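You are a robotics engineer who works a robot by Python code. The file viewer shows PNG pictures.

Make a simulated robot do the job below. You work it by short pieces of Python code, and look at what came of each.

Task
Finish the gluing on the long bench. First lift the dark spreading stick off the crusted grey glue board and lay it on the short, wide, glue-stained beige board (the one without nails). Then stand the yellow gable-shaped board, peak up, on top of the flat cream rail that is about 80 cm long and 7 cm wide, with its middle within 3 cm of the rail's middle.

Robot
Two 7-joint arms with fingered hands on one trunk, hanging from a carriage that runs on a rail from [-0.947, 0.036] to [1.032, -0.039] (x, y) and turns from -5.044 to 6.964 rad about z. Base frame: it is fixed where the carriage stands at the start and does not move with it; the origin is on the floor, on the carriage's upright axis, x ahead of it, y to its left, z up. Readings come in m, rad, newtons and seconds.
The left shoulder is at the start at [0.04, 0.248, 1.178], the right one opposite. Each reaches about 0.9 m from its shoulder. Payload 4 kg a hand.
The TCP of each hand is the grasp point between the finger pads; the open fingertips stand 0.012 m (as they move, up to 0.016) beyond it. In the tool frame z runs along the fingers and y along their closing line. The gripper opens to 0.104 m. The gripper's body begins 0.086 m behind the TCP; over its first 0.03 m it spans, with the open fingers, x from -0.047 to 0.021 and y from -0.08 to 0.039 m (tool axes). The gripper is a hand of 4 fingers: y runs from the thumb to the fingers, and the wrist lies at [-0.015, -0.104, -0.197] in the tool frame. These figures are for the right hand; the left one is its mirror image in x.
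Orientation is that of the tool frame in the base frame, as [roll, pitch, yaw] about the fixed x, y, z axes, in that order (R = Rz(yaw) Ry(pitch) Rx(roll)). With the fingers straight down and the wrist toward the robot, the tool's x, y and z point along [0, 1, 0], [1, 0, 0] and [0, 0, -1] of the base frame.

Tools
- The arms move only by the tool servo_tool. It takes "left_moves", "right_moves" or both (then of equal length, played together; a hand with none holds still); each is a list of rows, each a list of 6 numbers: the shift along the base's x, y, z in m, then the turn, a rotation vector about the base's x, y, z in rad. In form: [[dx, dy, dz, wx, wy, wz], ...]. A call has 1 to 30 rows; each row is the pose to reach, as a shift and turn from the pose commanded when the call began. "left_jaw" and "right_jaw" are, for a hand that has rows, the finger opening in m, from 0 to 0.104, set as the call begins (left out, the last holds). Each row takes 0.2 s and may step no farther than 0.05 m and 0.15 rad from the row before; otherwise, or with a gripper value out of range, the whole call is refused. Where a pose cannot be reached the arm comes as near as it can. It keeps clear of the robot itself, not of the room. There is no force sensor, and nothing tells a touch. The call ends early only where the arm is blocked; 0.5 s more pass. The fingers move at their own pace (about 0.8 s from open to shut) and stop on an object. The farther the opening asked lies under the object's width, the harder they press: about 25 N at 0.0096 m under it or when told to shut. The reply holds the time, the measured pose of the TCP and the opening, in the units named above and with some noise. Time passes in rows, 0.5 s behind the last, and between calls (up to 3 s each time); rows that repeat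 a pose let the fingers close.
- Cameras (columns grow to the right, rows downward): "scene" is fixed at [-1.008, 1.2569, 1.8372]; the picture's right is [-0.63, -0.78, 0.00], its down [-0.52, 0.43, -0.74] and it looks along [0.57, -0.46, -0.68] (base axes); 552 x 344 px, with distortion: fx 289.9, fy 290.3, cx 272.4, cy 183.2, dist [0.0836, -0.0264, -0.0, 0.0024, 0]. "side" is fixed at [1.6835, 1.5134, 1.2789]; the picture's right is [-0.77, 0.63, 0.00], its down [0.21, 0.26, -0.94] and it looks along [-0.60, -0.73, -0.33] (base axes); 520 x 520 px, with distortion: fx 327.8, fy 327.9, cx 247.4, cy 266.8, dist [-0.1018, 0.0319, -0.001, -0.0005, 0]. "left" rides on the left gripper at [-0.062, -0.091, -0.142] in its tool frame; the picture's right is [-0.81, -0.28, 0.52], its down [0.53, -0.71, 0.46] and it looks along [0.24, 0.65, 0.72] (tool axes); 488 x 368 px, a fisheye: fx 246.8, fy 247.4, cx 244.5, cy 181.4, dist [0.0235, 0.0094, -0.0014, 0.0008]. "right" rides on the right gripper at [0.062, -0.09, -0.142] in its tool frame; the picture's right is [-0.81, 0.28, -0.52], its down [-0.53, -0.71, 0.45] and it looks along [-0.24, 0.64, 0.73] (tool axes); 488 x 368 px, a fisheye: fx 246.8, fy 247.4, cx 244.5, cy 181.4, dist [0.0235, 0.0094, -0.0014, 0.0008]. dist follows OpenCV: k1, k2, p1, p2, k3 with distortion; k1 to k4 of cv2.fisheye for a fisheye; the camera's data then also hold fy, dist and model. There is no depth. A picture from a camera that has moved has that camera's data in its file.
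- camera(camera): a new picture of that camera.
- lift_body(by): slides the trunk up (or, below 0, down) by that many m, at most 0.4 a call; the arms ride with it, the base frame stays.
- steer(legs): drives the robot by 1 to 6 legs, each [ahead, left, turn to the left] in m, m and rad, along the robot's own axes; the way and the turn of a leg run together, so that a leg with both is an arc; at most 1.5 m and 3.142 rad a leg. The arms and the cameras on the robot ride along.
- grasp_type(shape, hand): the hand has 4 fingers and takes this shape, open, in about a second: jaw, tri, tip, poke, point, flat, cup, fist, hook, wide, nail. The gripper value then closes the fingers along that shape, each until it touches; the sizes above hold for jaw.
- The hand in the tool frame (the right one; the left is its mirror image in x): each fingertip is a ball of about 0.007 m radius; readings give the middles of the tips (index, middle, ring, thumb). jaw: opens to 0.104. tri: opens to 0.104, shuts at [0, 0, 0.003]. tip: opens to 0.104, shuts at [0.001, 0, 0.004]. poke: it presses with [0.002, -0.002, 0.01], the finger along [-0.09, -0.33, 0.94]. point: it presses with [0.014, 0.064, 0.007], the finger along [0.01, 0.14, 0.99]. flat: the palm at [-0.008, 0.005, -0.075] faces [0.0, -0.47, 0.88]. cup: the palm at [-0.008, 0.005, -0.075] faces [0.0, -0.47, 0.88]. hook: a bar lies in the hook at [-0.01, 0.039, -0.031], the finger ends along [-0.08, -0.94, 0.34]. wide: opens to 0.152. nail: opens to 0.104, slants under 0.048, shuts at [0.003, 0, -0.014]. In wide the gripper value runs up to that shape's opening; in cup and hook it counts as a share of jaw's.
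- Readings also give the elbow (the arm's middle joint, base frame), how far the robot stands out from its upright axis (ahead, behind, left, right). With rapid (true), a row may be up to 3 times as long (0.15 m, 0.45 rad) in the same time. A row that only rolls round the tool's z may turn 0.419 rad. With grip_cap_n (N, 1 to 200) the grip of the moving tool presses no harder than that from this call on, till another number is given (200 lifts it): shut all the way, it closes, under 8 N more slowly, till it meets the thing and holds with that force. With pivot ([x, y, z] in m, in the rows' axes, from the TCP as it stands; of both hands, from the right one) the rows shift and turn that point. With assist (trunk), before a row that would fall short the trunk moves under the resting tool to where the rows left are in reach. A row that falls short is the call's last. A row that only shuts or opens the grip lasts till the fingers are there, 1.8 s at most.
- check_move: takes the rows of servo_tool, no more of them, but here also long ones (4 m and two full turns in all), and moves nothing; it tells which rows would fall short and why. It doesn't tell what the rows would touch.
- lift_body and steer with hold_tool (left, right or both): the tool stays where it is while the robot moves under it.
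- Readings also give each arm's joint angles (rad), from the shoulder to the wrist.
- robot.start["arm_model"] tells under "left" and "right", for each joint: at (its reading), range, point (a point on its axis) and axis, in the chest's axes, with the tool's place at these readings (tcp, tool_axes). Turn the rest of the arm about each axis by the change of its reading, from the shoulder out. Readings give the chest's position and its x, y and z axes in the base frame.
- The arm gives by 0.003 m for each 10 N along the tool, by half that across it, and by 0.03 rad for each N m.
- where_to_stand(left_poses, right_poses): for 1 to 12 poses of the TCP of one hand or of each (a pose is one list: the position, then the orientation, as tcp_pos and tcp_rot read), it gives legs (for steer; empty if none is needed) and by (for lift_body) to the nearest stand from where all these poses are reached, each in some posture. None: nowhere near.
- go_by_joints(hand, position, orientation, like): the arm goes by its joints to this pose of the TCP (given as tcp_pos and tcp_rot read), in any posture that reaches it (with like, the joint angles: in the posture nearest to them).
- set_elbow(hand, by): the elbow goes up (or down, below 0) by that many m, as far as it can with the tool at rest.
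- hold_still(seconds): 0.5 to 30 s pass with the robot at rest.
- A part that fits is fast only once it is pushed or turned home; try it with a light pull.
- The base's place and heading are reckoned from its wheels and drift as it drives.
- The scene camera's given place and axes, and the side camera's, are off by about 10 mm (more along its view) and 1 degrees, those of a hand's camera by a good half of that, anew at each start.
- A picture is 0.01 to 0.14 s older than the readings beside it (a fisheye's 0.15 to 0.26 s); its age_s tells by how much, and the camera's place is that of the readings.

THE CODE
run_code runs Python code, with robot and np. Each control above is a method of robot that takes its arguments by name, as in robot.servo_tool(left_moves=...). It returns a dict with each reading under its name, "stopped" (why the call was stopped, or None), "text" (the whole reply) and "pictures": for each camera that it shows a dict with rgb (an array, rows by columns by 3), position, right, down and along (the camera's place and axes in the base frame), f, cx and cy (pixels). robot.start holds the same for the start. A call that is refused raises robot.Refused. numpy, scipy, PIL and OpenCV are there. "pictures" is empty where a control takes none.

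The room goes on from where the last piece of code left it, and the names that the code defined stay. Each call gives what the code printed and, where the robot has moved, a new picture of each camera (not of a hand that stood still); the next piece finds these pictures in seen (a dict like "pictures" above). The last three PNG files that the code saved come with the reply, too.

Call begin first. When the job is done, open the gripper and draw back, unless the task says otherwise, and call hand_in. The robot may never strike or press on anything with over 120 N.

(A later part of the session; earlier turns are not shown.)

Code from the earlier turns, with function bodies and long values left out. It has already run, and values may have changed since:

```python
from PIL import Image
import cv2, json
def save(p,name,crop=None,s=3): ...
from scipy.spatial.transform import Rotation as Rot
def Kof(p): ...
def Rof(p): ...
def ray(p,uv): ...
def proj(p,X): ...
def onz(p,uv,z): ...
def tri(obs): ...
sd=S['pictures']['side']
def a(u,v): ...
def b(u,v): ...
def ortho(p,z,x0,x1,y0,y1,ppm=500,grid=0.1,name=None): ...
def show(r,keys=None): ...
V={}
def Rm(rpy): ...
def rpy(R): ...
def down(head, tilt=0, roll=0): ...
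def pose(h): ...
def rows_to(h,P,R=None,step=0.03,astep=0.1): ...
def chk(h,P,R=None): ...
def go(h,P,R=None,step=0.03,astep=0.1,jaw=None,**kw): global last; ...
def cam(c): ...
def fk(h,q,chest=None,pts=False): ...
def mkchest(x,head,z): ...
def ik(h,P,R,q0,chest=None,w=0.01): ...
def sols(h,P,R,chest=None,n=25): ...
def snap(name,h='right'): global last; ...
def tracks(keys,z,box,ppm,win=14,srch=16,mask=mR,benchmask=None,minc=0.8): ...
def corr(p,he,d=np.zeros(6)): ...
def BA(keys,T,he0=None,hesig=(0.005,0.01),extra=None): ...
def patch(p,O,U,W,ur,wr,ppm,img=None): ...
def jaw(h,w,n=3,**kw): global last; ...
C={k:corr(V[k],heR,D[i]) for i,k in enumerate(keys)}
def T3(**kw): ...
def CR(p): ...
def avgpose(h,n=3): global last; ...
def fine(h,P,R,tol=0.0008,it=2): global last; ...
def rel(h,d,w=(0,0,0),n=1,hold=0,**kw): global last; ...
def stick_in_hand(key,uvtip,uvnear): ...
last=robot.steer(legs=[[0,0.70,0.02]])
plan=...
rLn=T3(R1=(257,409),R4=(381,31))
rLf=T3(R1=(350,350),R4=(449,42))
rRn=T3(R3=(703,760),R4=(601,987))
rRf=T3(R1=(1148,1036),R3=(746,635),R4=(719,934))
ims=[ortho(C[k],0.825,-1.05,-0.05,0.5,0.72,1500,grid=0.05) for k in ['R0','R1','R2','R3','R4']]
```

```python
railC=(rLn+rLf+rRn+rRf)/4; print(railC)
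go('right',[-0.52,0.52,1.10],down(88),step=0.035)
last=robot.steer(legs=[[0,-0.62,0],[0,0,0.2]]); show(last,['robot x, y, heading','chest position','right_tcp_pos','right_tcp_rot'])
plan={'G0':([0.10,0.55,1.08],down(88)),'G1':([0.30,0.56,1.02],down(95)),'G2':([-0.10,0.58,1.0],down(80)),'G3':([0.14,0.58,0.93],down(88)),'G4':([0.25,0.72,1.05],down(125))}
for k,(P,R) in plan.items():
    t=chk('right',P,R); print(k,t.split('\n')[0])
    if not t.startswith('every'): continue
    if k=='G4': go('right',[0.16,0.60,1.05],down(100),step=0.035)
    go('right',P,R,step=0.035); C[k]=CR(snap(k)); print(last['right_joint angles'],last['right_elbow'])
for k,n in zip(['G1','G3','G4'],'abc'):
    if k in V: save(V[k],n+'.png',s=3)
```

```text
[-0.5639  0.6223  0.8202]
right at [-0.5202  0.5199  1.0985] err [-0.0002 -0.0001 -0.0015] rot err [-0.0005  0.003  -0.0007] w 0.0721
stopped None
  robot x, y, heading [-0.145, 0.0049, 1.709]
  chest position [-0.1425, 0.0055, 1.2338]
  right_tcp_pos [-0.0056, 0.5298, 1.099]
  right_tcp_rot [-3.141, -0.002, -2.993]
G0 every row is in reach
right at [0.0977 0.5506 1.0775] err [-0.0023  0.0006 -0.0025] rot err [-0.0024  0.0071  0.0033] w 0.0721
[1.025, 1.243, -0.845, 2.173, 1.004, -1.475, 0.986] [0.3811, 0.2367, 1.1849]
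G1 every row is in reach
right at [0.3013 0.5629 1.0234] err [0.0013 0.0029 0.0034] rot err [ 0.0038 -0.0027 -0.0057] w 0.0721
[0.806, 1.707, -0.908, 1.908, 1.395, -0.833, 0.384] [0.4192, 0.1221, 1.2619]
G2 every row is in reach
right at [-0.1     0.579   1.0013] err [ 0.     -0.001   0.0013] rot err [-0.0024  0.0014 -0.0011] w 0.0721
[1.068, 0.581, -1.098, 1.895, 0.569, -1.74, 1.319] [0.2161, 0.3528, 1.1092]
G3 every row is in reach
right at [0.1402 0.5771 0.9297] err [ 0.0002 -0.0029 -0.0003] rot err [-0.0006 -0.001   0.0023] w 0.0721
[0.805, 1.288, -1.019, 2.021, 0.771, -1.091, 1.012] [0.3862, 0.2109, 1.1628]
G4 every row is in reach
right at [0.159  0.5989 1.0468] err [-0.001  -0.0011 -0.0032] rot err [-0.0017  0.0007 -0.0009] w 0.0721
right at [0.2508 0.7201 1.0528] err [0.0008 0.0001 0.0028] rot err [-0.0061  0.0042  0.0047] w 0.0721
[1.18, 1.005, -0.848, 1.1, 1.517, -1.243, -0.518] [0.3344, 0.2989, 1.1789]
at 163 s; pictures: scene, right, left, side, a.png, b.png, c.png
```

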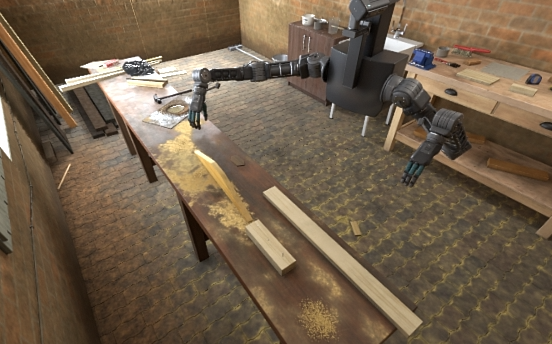

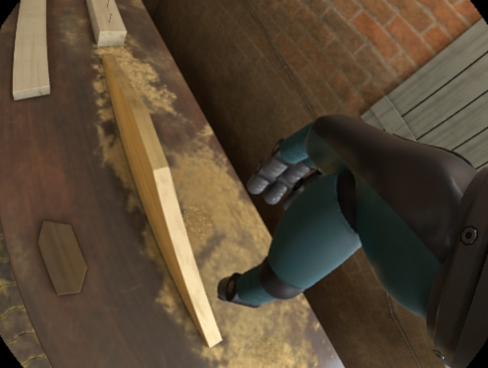

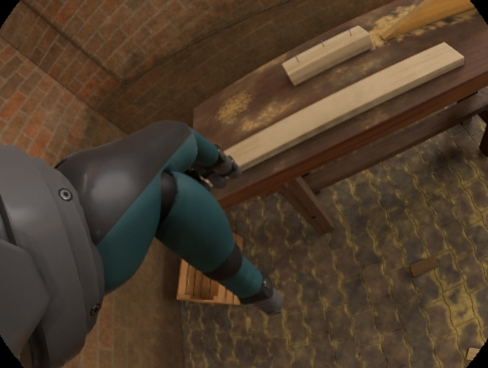

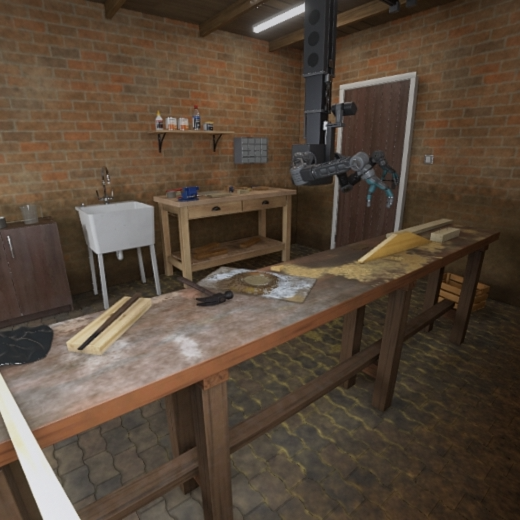

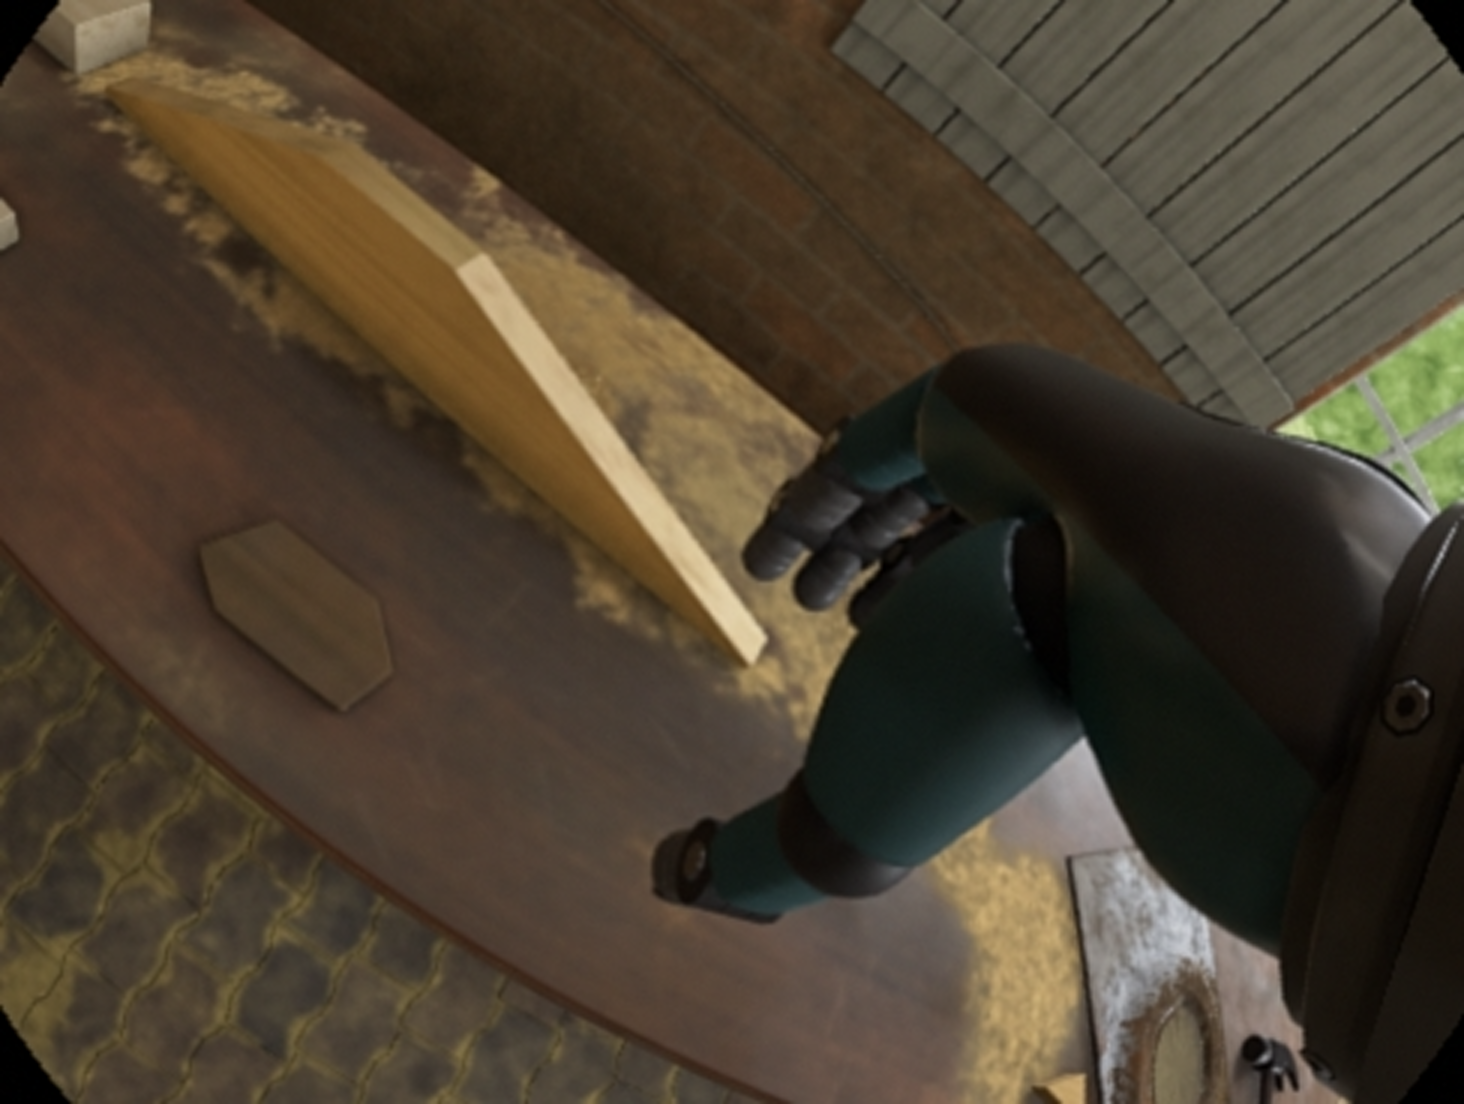

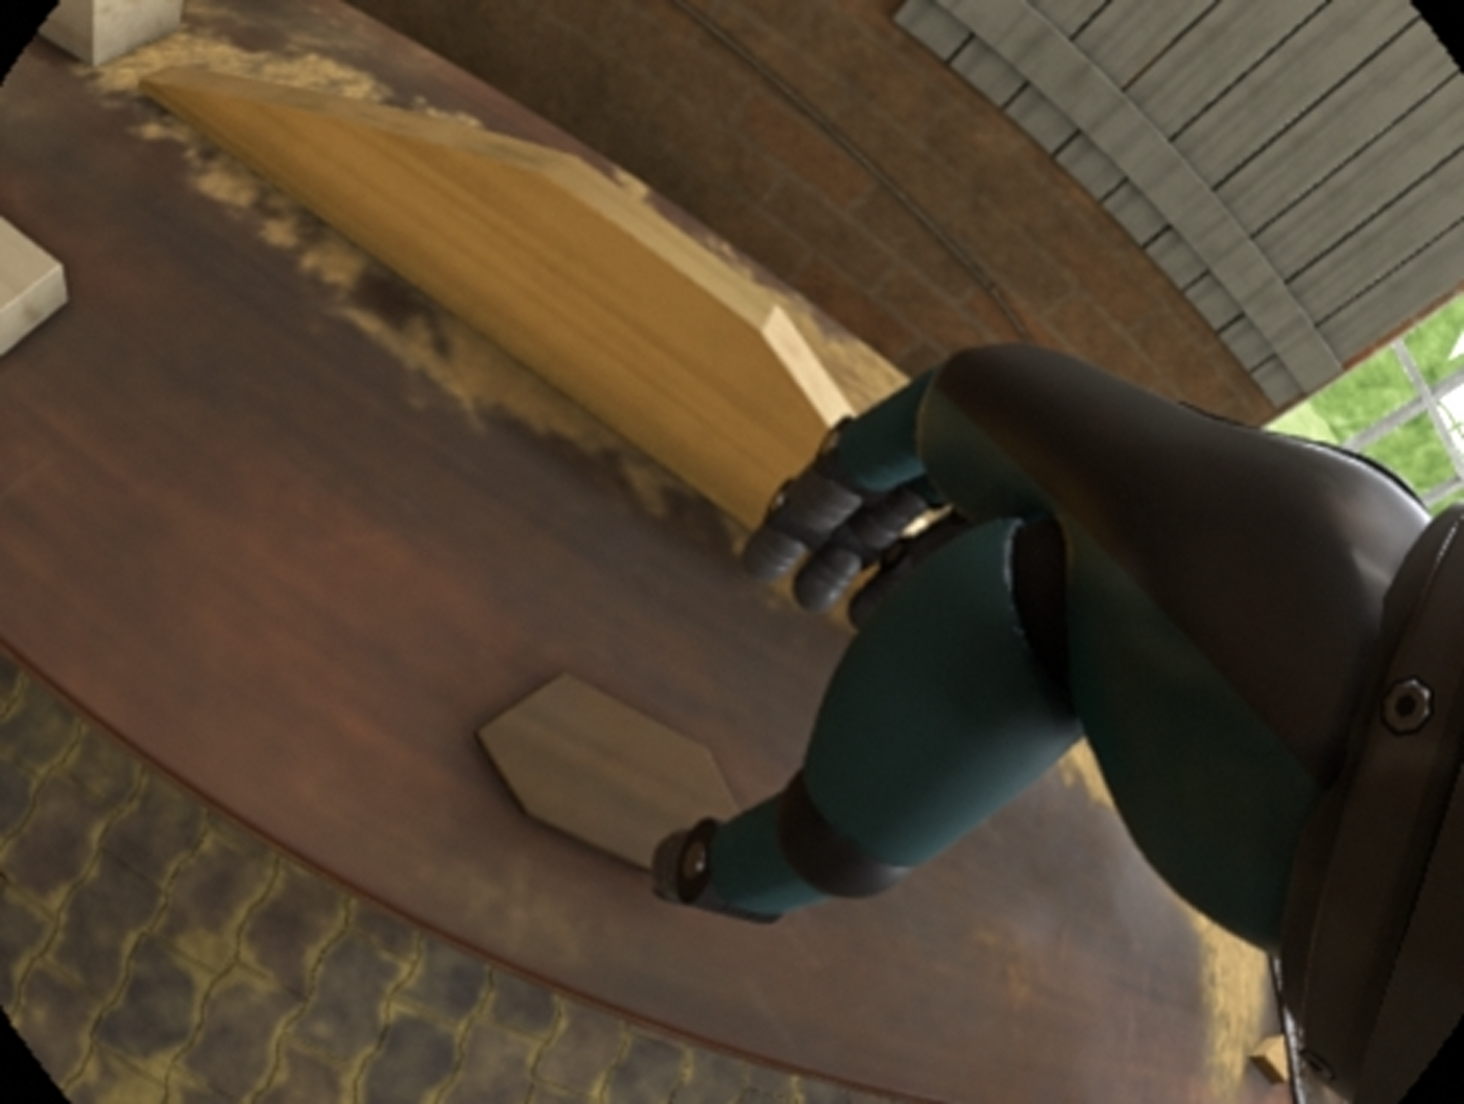

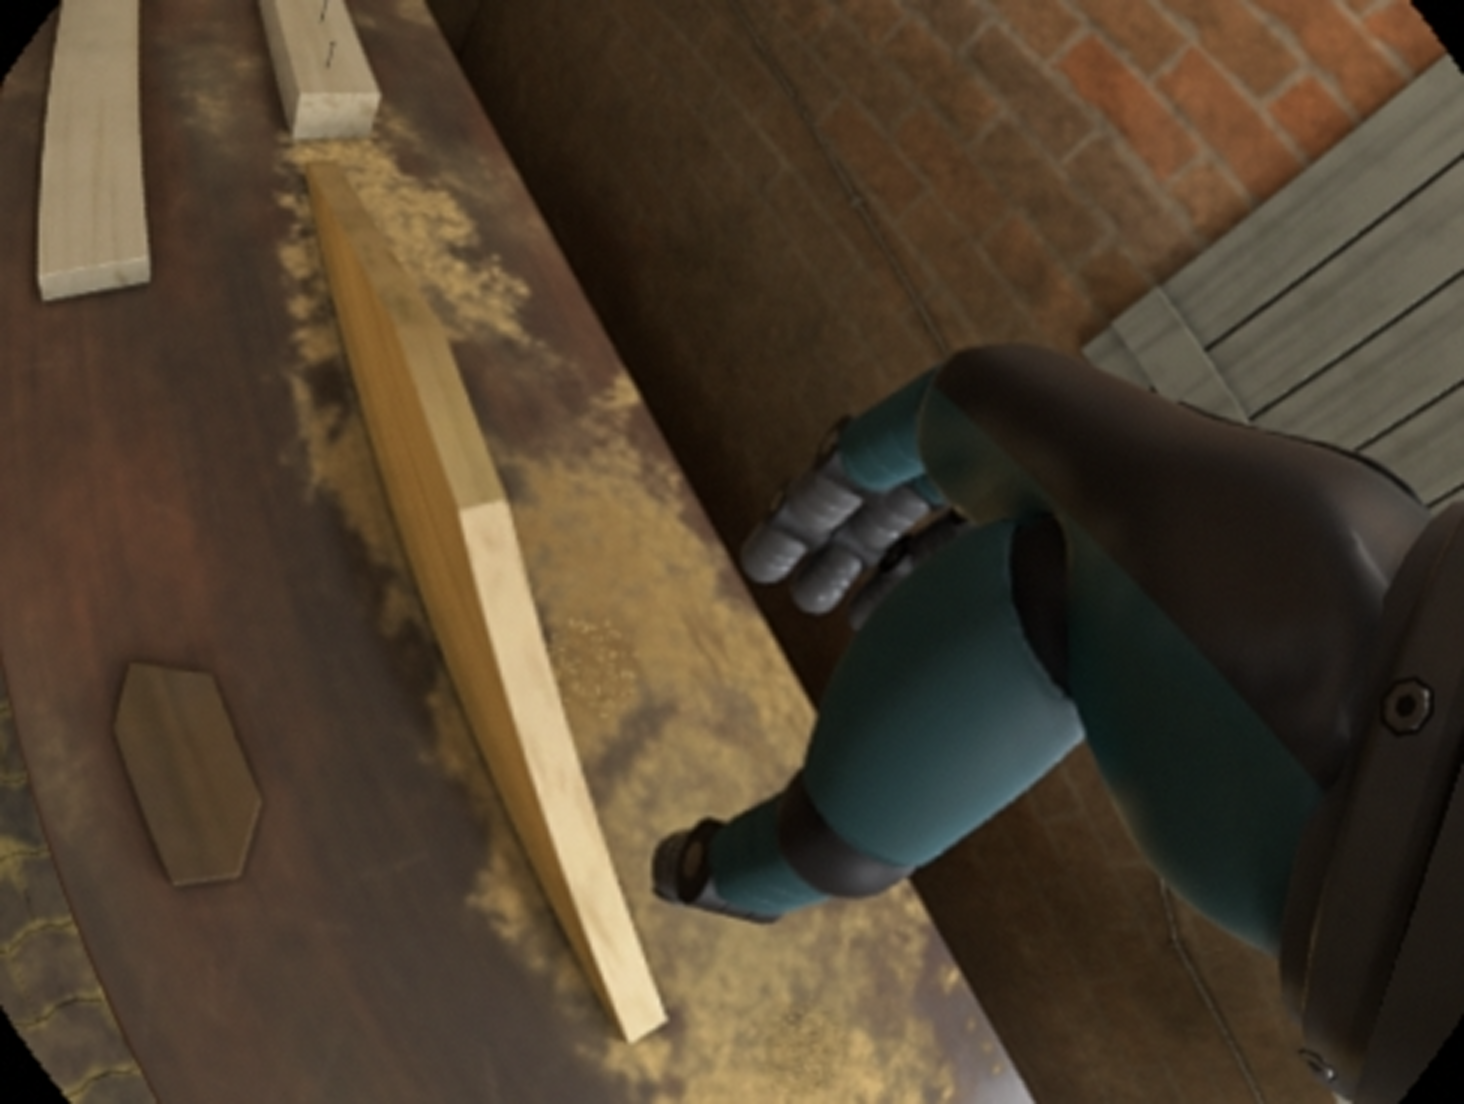

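```python
print('top right near/far'); tRn=T3(G1=(457,268),G3=(760,331),G4=(460,511)); tRf=T3(G1=(485,253),G3=(777,305),G4=(505,500))
print('right end near/far'); eRn=T3(G1=(750,665),G4=(629,1043)); eRf=T3(G1=(767,639),G4=(666,1019))
print('left end near'); eLn=T3(G1=(108,88),G3=(141,82),G4=(307,168))
print('left end far'); eLf=T3(G3=(172,66),G4=(340,165))
print('top left'); T3(G1=(322,155),G3=(533,171),G4=(392,322))
print('rail corner',T3(G1=(15,212),G3=(62,265),G4=(148,259)),rRf)
gd=(eRn-eLn); gd[2]=0; gd/=np.linalg.norm(gd); gn=np.array([-gd[1],gd[0],0]); print(np.degrees(np.arctan2(gd[1],gd[0])), (tRn-eRn)@gn,(tRf-tRn)@gn,(eRf-eRn)@gn)
O=(eRn+eLn)/2; O[2]=0.8
ims=[]
for k in ['G0','G1','G2','G3']:
    im=patch(C[k],O,gd,np.array([0,0,1.]),(-0.38,0.38),(-0.02,0.14),2000)
    for s in np.arange(-0.35,0.36,0.05):
        for z in (0,0.05,0.1): cv2.drawMarker(im,(int((s+.38)*2000),int((0.14-z)*2000)),(0,255,255),cv2.MARKER_CROSS,7,1)
        cv2.putText(im,'%.2f'%s,(int((s+.38)*2000)-15,12),0,0.4,(0,255,255),1)
    ims.append(im)
Image.fromarray(np.vstack(ims)).save('a.png'); print(O)
```

```text
top right near/far
[0.118  0.7456 0.8974] [-0.7  0.6  0.8  0.6  0.7 -1.1]
[0.12   0.7683 0.8979] [-0.5  0.1  0.4  0.7  0.6 -0.6]
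right end near/far
[0.3817 0.7167 0.8134] [ 0.4  0.2 -0.3 -0.4]
[0.3853 0.7419 0.8111] [-0.  -0.   0.1  0. ]
left end near
[-0.25    0.7782  0.8067] [-0.5  0.5  1.   0.9  0.2 -1.2]
left end far
[-0.2578  0.8087  0.8008] [ 0.4  1.3  0.  -1. ]
top left
[0.0048 0.7544 0.897 ] [-2.   0.   1.4  0.4  1.3  0. ]
[-0.1483  0.642   0.8247] [-0.5  0.4  0.9  0.5  0.2 -0.7]
rail corner [-0.1483  0.642   0.8247] [-0.1535  0.6424  0.8216]
-5.5563667987765815 0.003192416367140346 0.022837464951496453 0.025357497071397374
[0.0658 0.7475 0.8   ]
at 163 s; pictures: a.png
```

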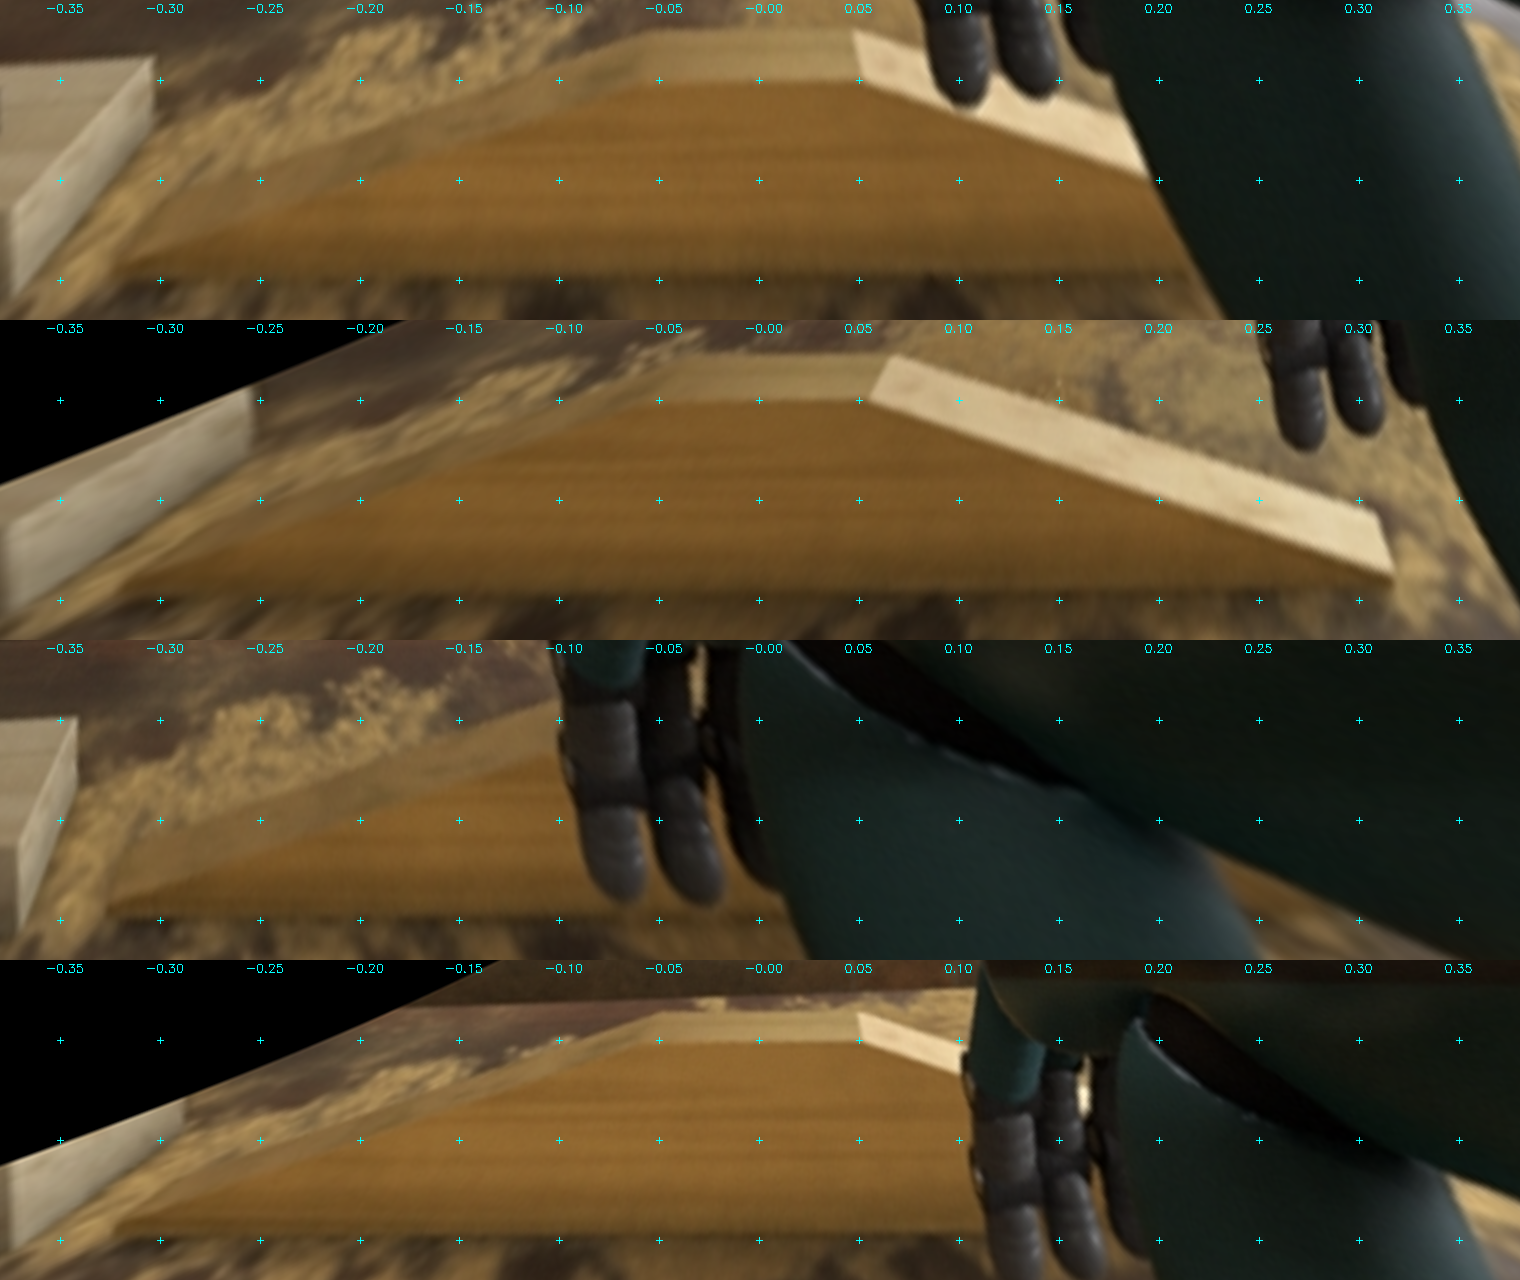

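```python
gC=O-0.003*gd+0.0135*gn; print(gC)
Rg2=down(90+np.degrees(np.arctan2(gd[1],gd[0])))
G2=gC-0.002*gd; G2[2]=0.872
print(chk('right',G2+[0,0,0.09],Rg2))
go('right',G2+[0,0,0.09],Rg2,step=0.025)
print(chk('right',G2,Rg2))
go('right',G2+[0,0,0.055],Rg2,step=0.015,jaw=0.06)
C['H0']=CR(snap('H0')); print(last['right_joint angles'],last['right_elbow'])
def gable_pts(c,d):
    n=np.array([-d[1],d[0],0]); z=np.array([0,0,1.]); prof=[(-0.32,0),(-0.32,0.008),(-0.055,0.098),(0.055,0.098),(0.32,0.008),(0.32,0),(-0.32,0)]
    return [[c+s*d+t*n+h*z for s,h in prof] for t in (-0.0115,0.0115)]
def overlay(p,polys,name,s=3,col=(0,255,255),crop=None):
    im=cv2.resize(p['rgb'],None,fx=s,fy=s,interpolation=cv2.INTER_CUBIC)
    for poly in polys:
        for A,B in zip(poly[:-1],poly[1:]):
            n=max(2,int(np.linalg.norm(np.array(A)-B)/0.008))
            for uv in (proj(p,np.linspace(A,B,n))+.5)*s:
                if np.all(np.abs(uv)<1e4): cv2.circle(im,(int(uv[0]),int(uv[1])),1,col,-1)
    if crop: im=im[crop[1]*s:crop[3]*s,crop[0]*s:crop[2]*s]
    Image.fromarray(im).save(name)
overlay(C['H0'],gable_pts(gC,gd),'a.png')
```

```text
[0.0642 0.7612 0.8   ]
every row is in reach
right fingertips at the last pose, as now bent (base frame): [[0.061, 0.805, 0.956], [0.078, 0.803, 0.956], [0.095, 0.802, 0.96], [0.058, 0.72, 0.957]]
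right at [0.0603 0.7615 0.96  ] err [-0.0019  0.0001 -0.002 ] rot err [0.0019 0.0028 0.0014] w 0.0721
every row is in reach
right fingertips at the last pose, as now bent (base frame): [[0.063, 0.805, 0.868], [0.08, 0.803, 0.868], [0.097, 0.802, 0.872], [0.06, 0.719, 0.869]]
right at [0.0664 0.7629 0.9251] err [ 0.0042  0.0015 -0.0019] rot err [-0.0022 -0.0058  0.0004] w 0.0579
[1.1, 0.665, -1.08, 1.22, 0.724, -1.126, 0.777] [0.2415, 0.3484, 1.1209]
at 167 s; pictures: scene, right, side, a.png
```

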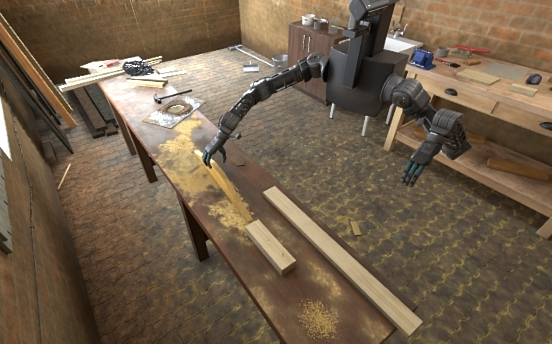

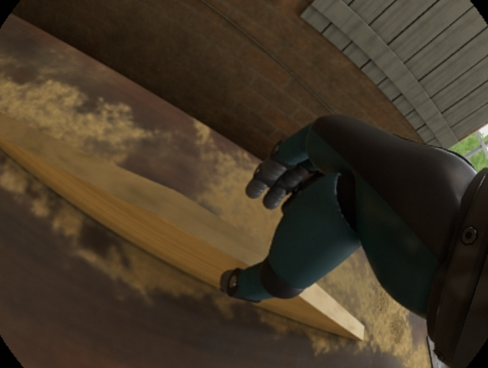

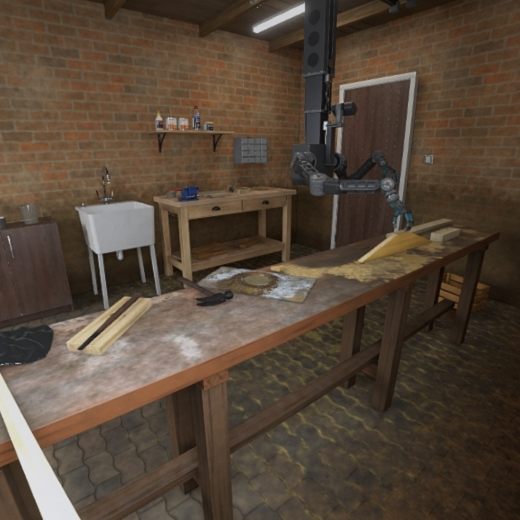

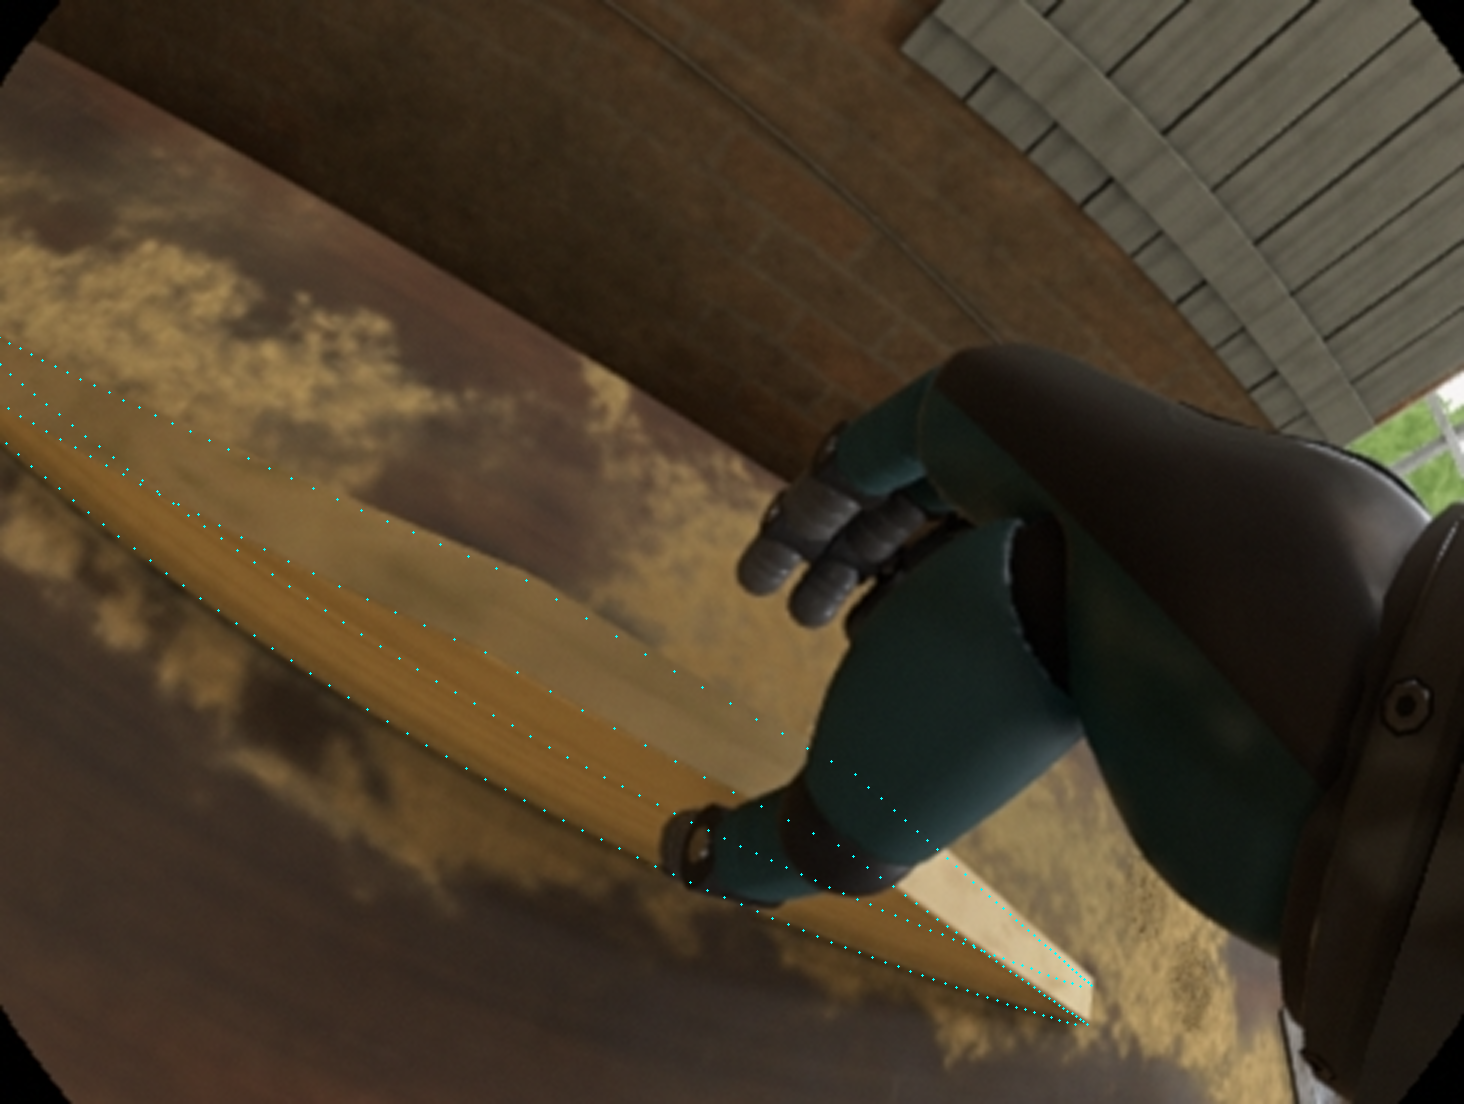

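```python
G2=gC+0.0005*gn+0.0*gd; G2[2]=0.872
p,R=avgpose('right',3)
rel('right',G2-p,Rot.from_matrix(Rg2@R.T).as_rotvec(),n=7)
print(avgpose('right',3)[0]-G2)
C['H1']=CR(snap('H1'))
jaw('right',0.034,n=3); jaw('right',0.024,n=3); jaw('right',0.0,n=6,grip_cap_n=25)
pg,Rgm=avgpose('right',3); print(pg,rpy(Rgm))
C['H2']=CR(snap('H2'))
overlay(C['H1'],gable_pts(gC,gd),'a.png'); overlay(C['H2'],gable_pts(gC,gd),'b.png')
```

```text
right [0.0628, 0.7627, 0.8729] [3.139, 0.0, 3.045] 0.0601 None
[-0.0015  0.0011  0.001 ]
0.034 -> 0.0314 [[0.0061, 0.0245, 0.0053], [-0.0109, 0.0239, 0.0048], [-0.0274, 0.0243, 0.0], [-0.0008, -0.0261, 0.0024]] None
0.024 -> 0.024 [[0.0051, 0.0196, 0.0045], [-0.0107, 0.0207, 0.0039], [-0.0278, 0.0193, 0.001], [-0.0003, -0.0187, 0.0034]] None
0.0 -> 0.0207 [[0.0047, 0.0177, 0.0046], [-0.011, 0.0189, 0.0036], [-0.0268, 0.0187, -0.0004], [-0.0007, -0.017, 0.0023]] None
[0.0624 0.7628 0.8728] [ 3.139 -0.002  3.044]
at 179 s; pictures: scene, right, side, a.png, b.png
```

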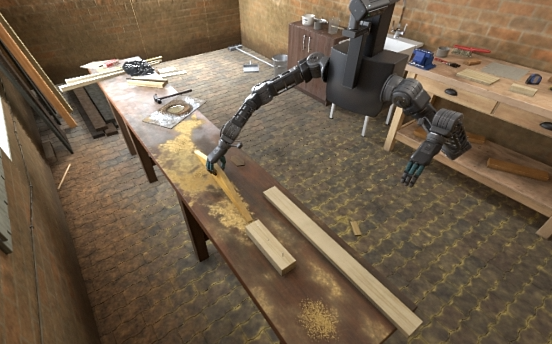

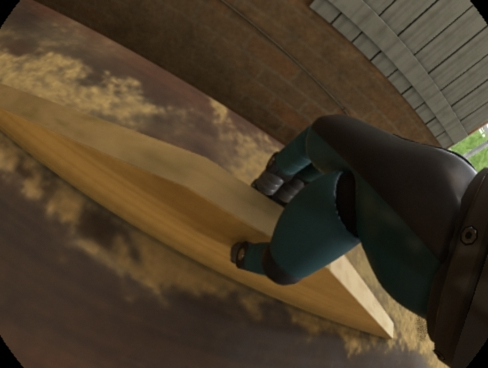

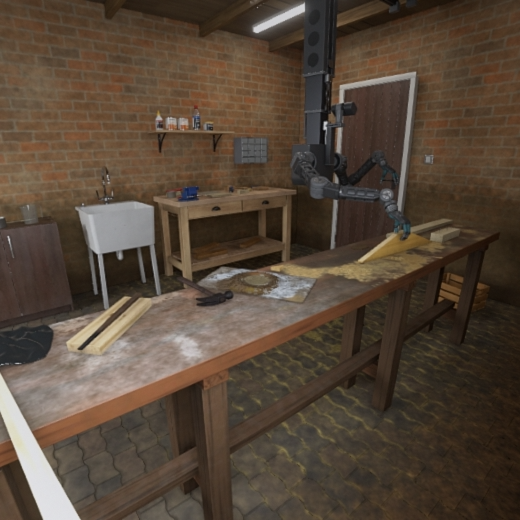

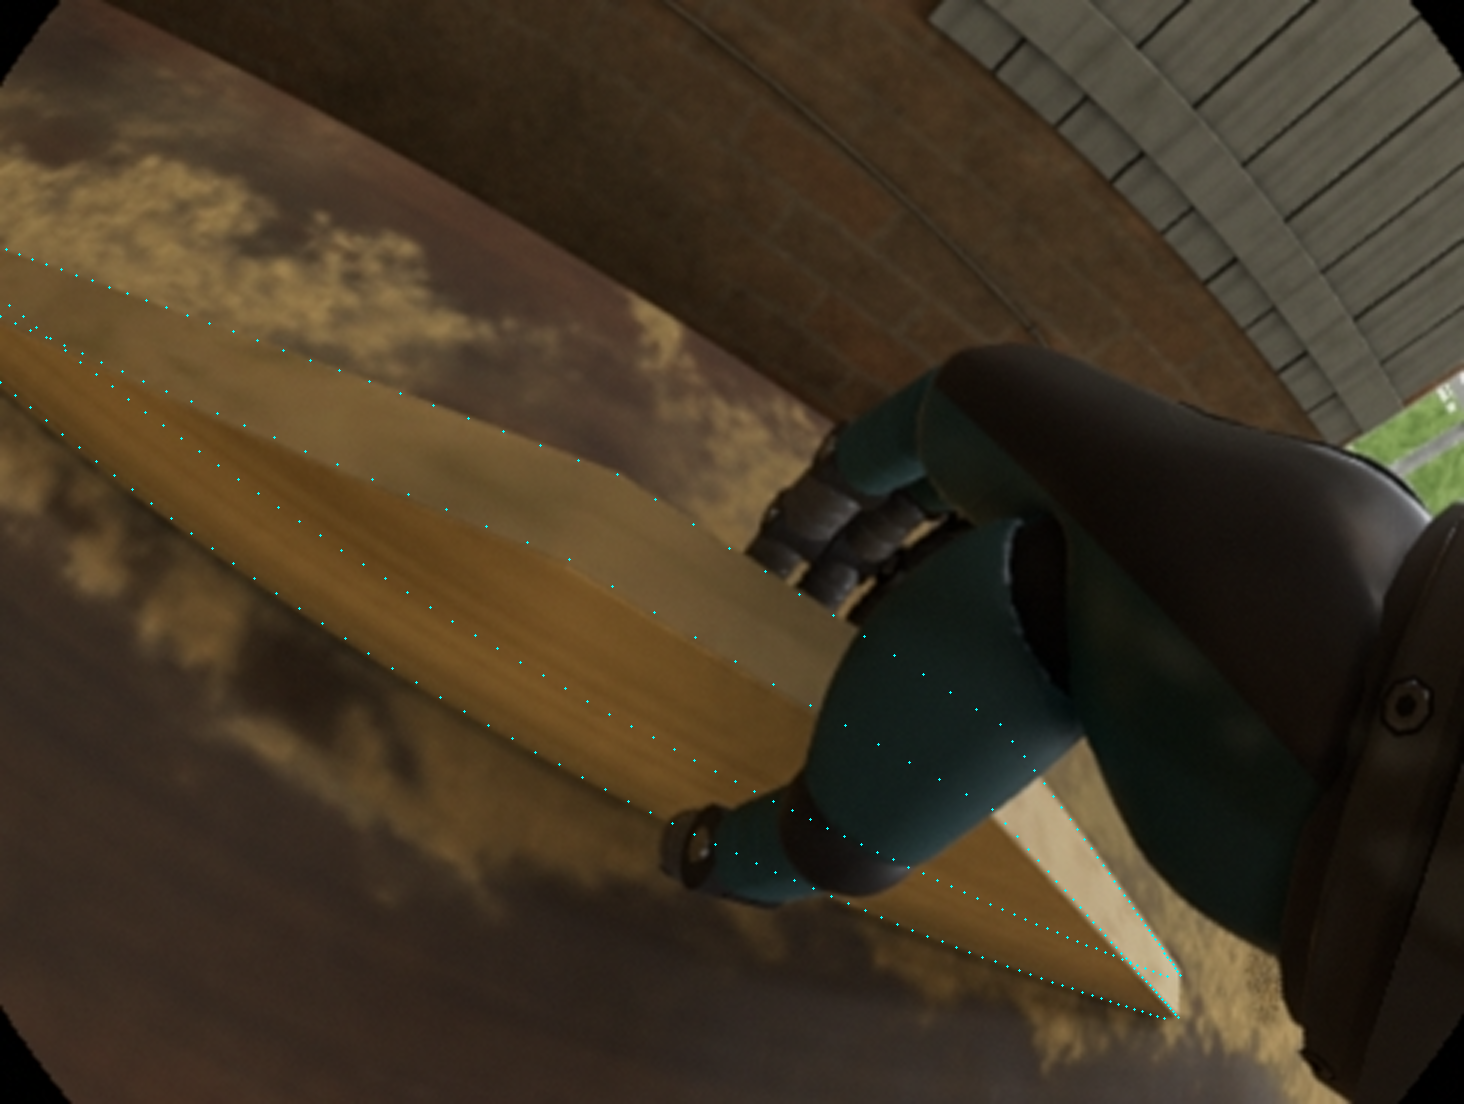

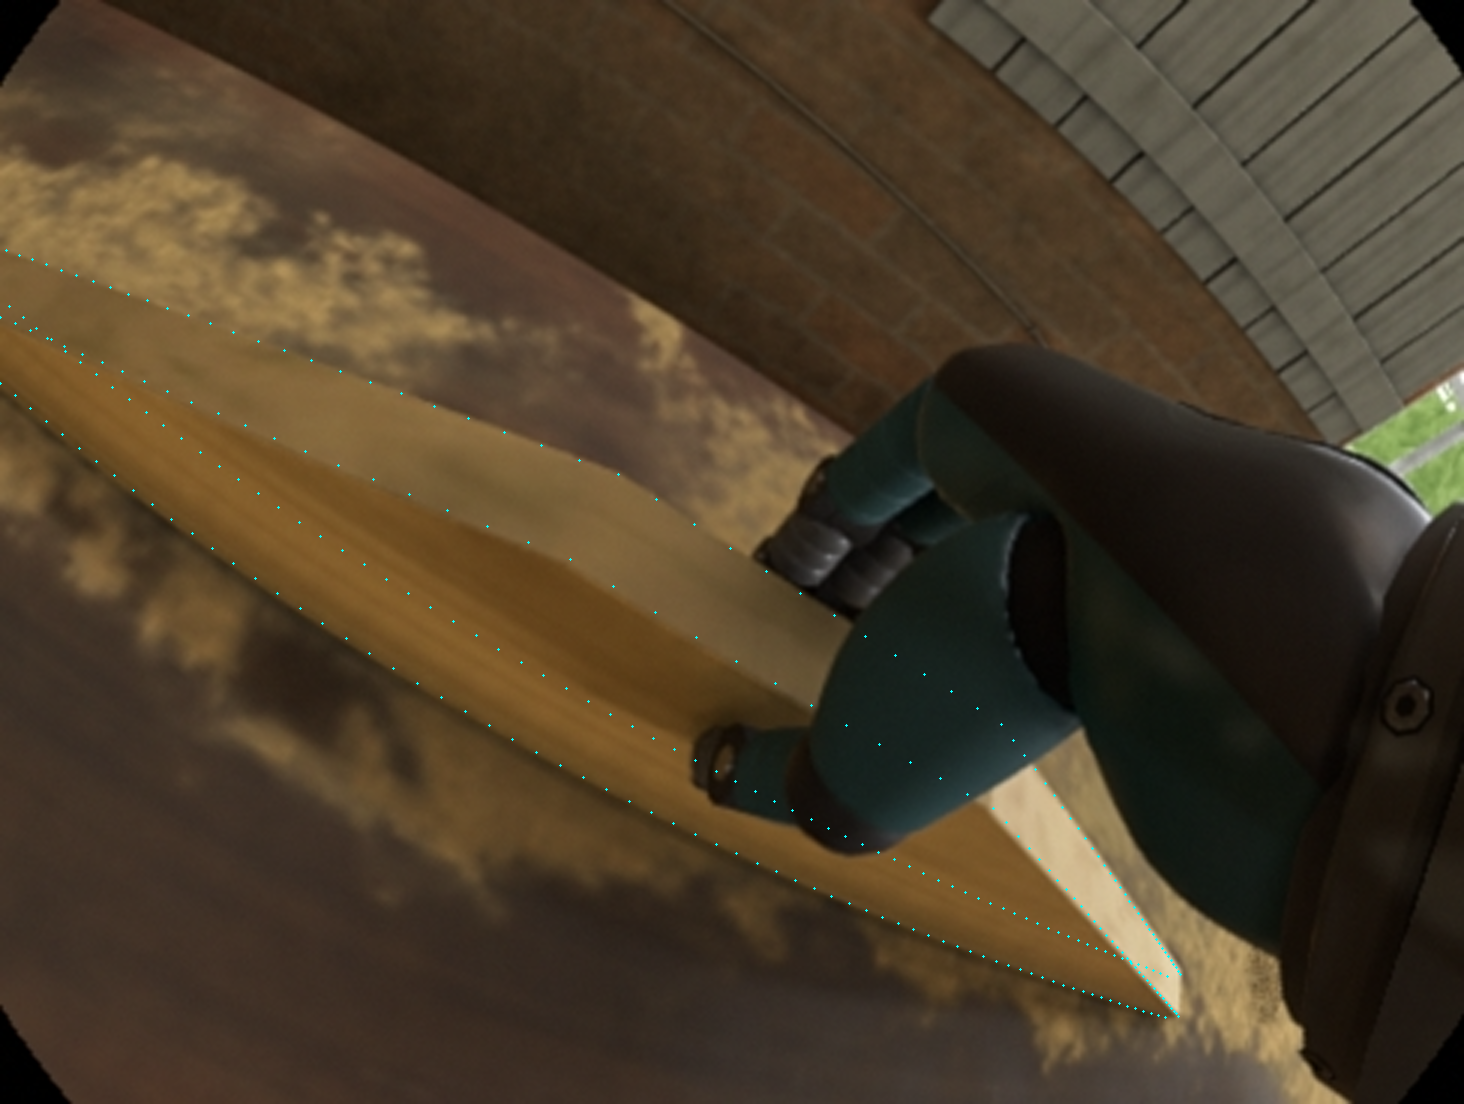

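```python
gp_tool=[(np.array(poly)-pg)@Rgm for poly in gable_pts(gC,gd)]
gC_tool=Rgm.T@(gC-pg); print(gC_tool)
def held(k):
    P,R=V[k]['tcp']; return [P+q@R.T for q in gp_tool]
rel('right',[0,0,0.015],n=5)
C['H3']=CR(snap('H3')); print(last['right_fingertips'])
overlay(C['H3'],held('H3'),'a.png')
save(cam('side'),'b.png',crop=(340,190,480,290),s=8)
```

```text
[-0.002  -0.0016  0.0728]
right [0.0629, 0.7622, 0.8881] [3.14, -0.002, 3.04] 0.0201 None
[[0.0047, 0.0177, 0.0046], [-0.0113, 0.0184, 0.0041], [-0.0267, 0.0167, -0.0003], [0.0023, -0.0169, 0.0017]]
at 181 s; pictures: scene, right, side, a.png, b.png
```

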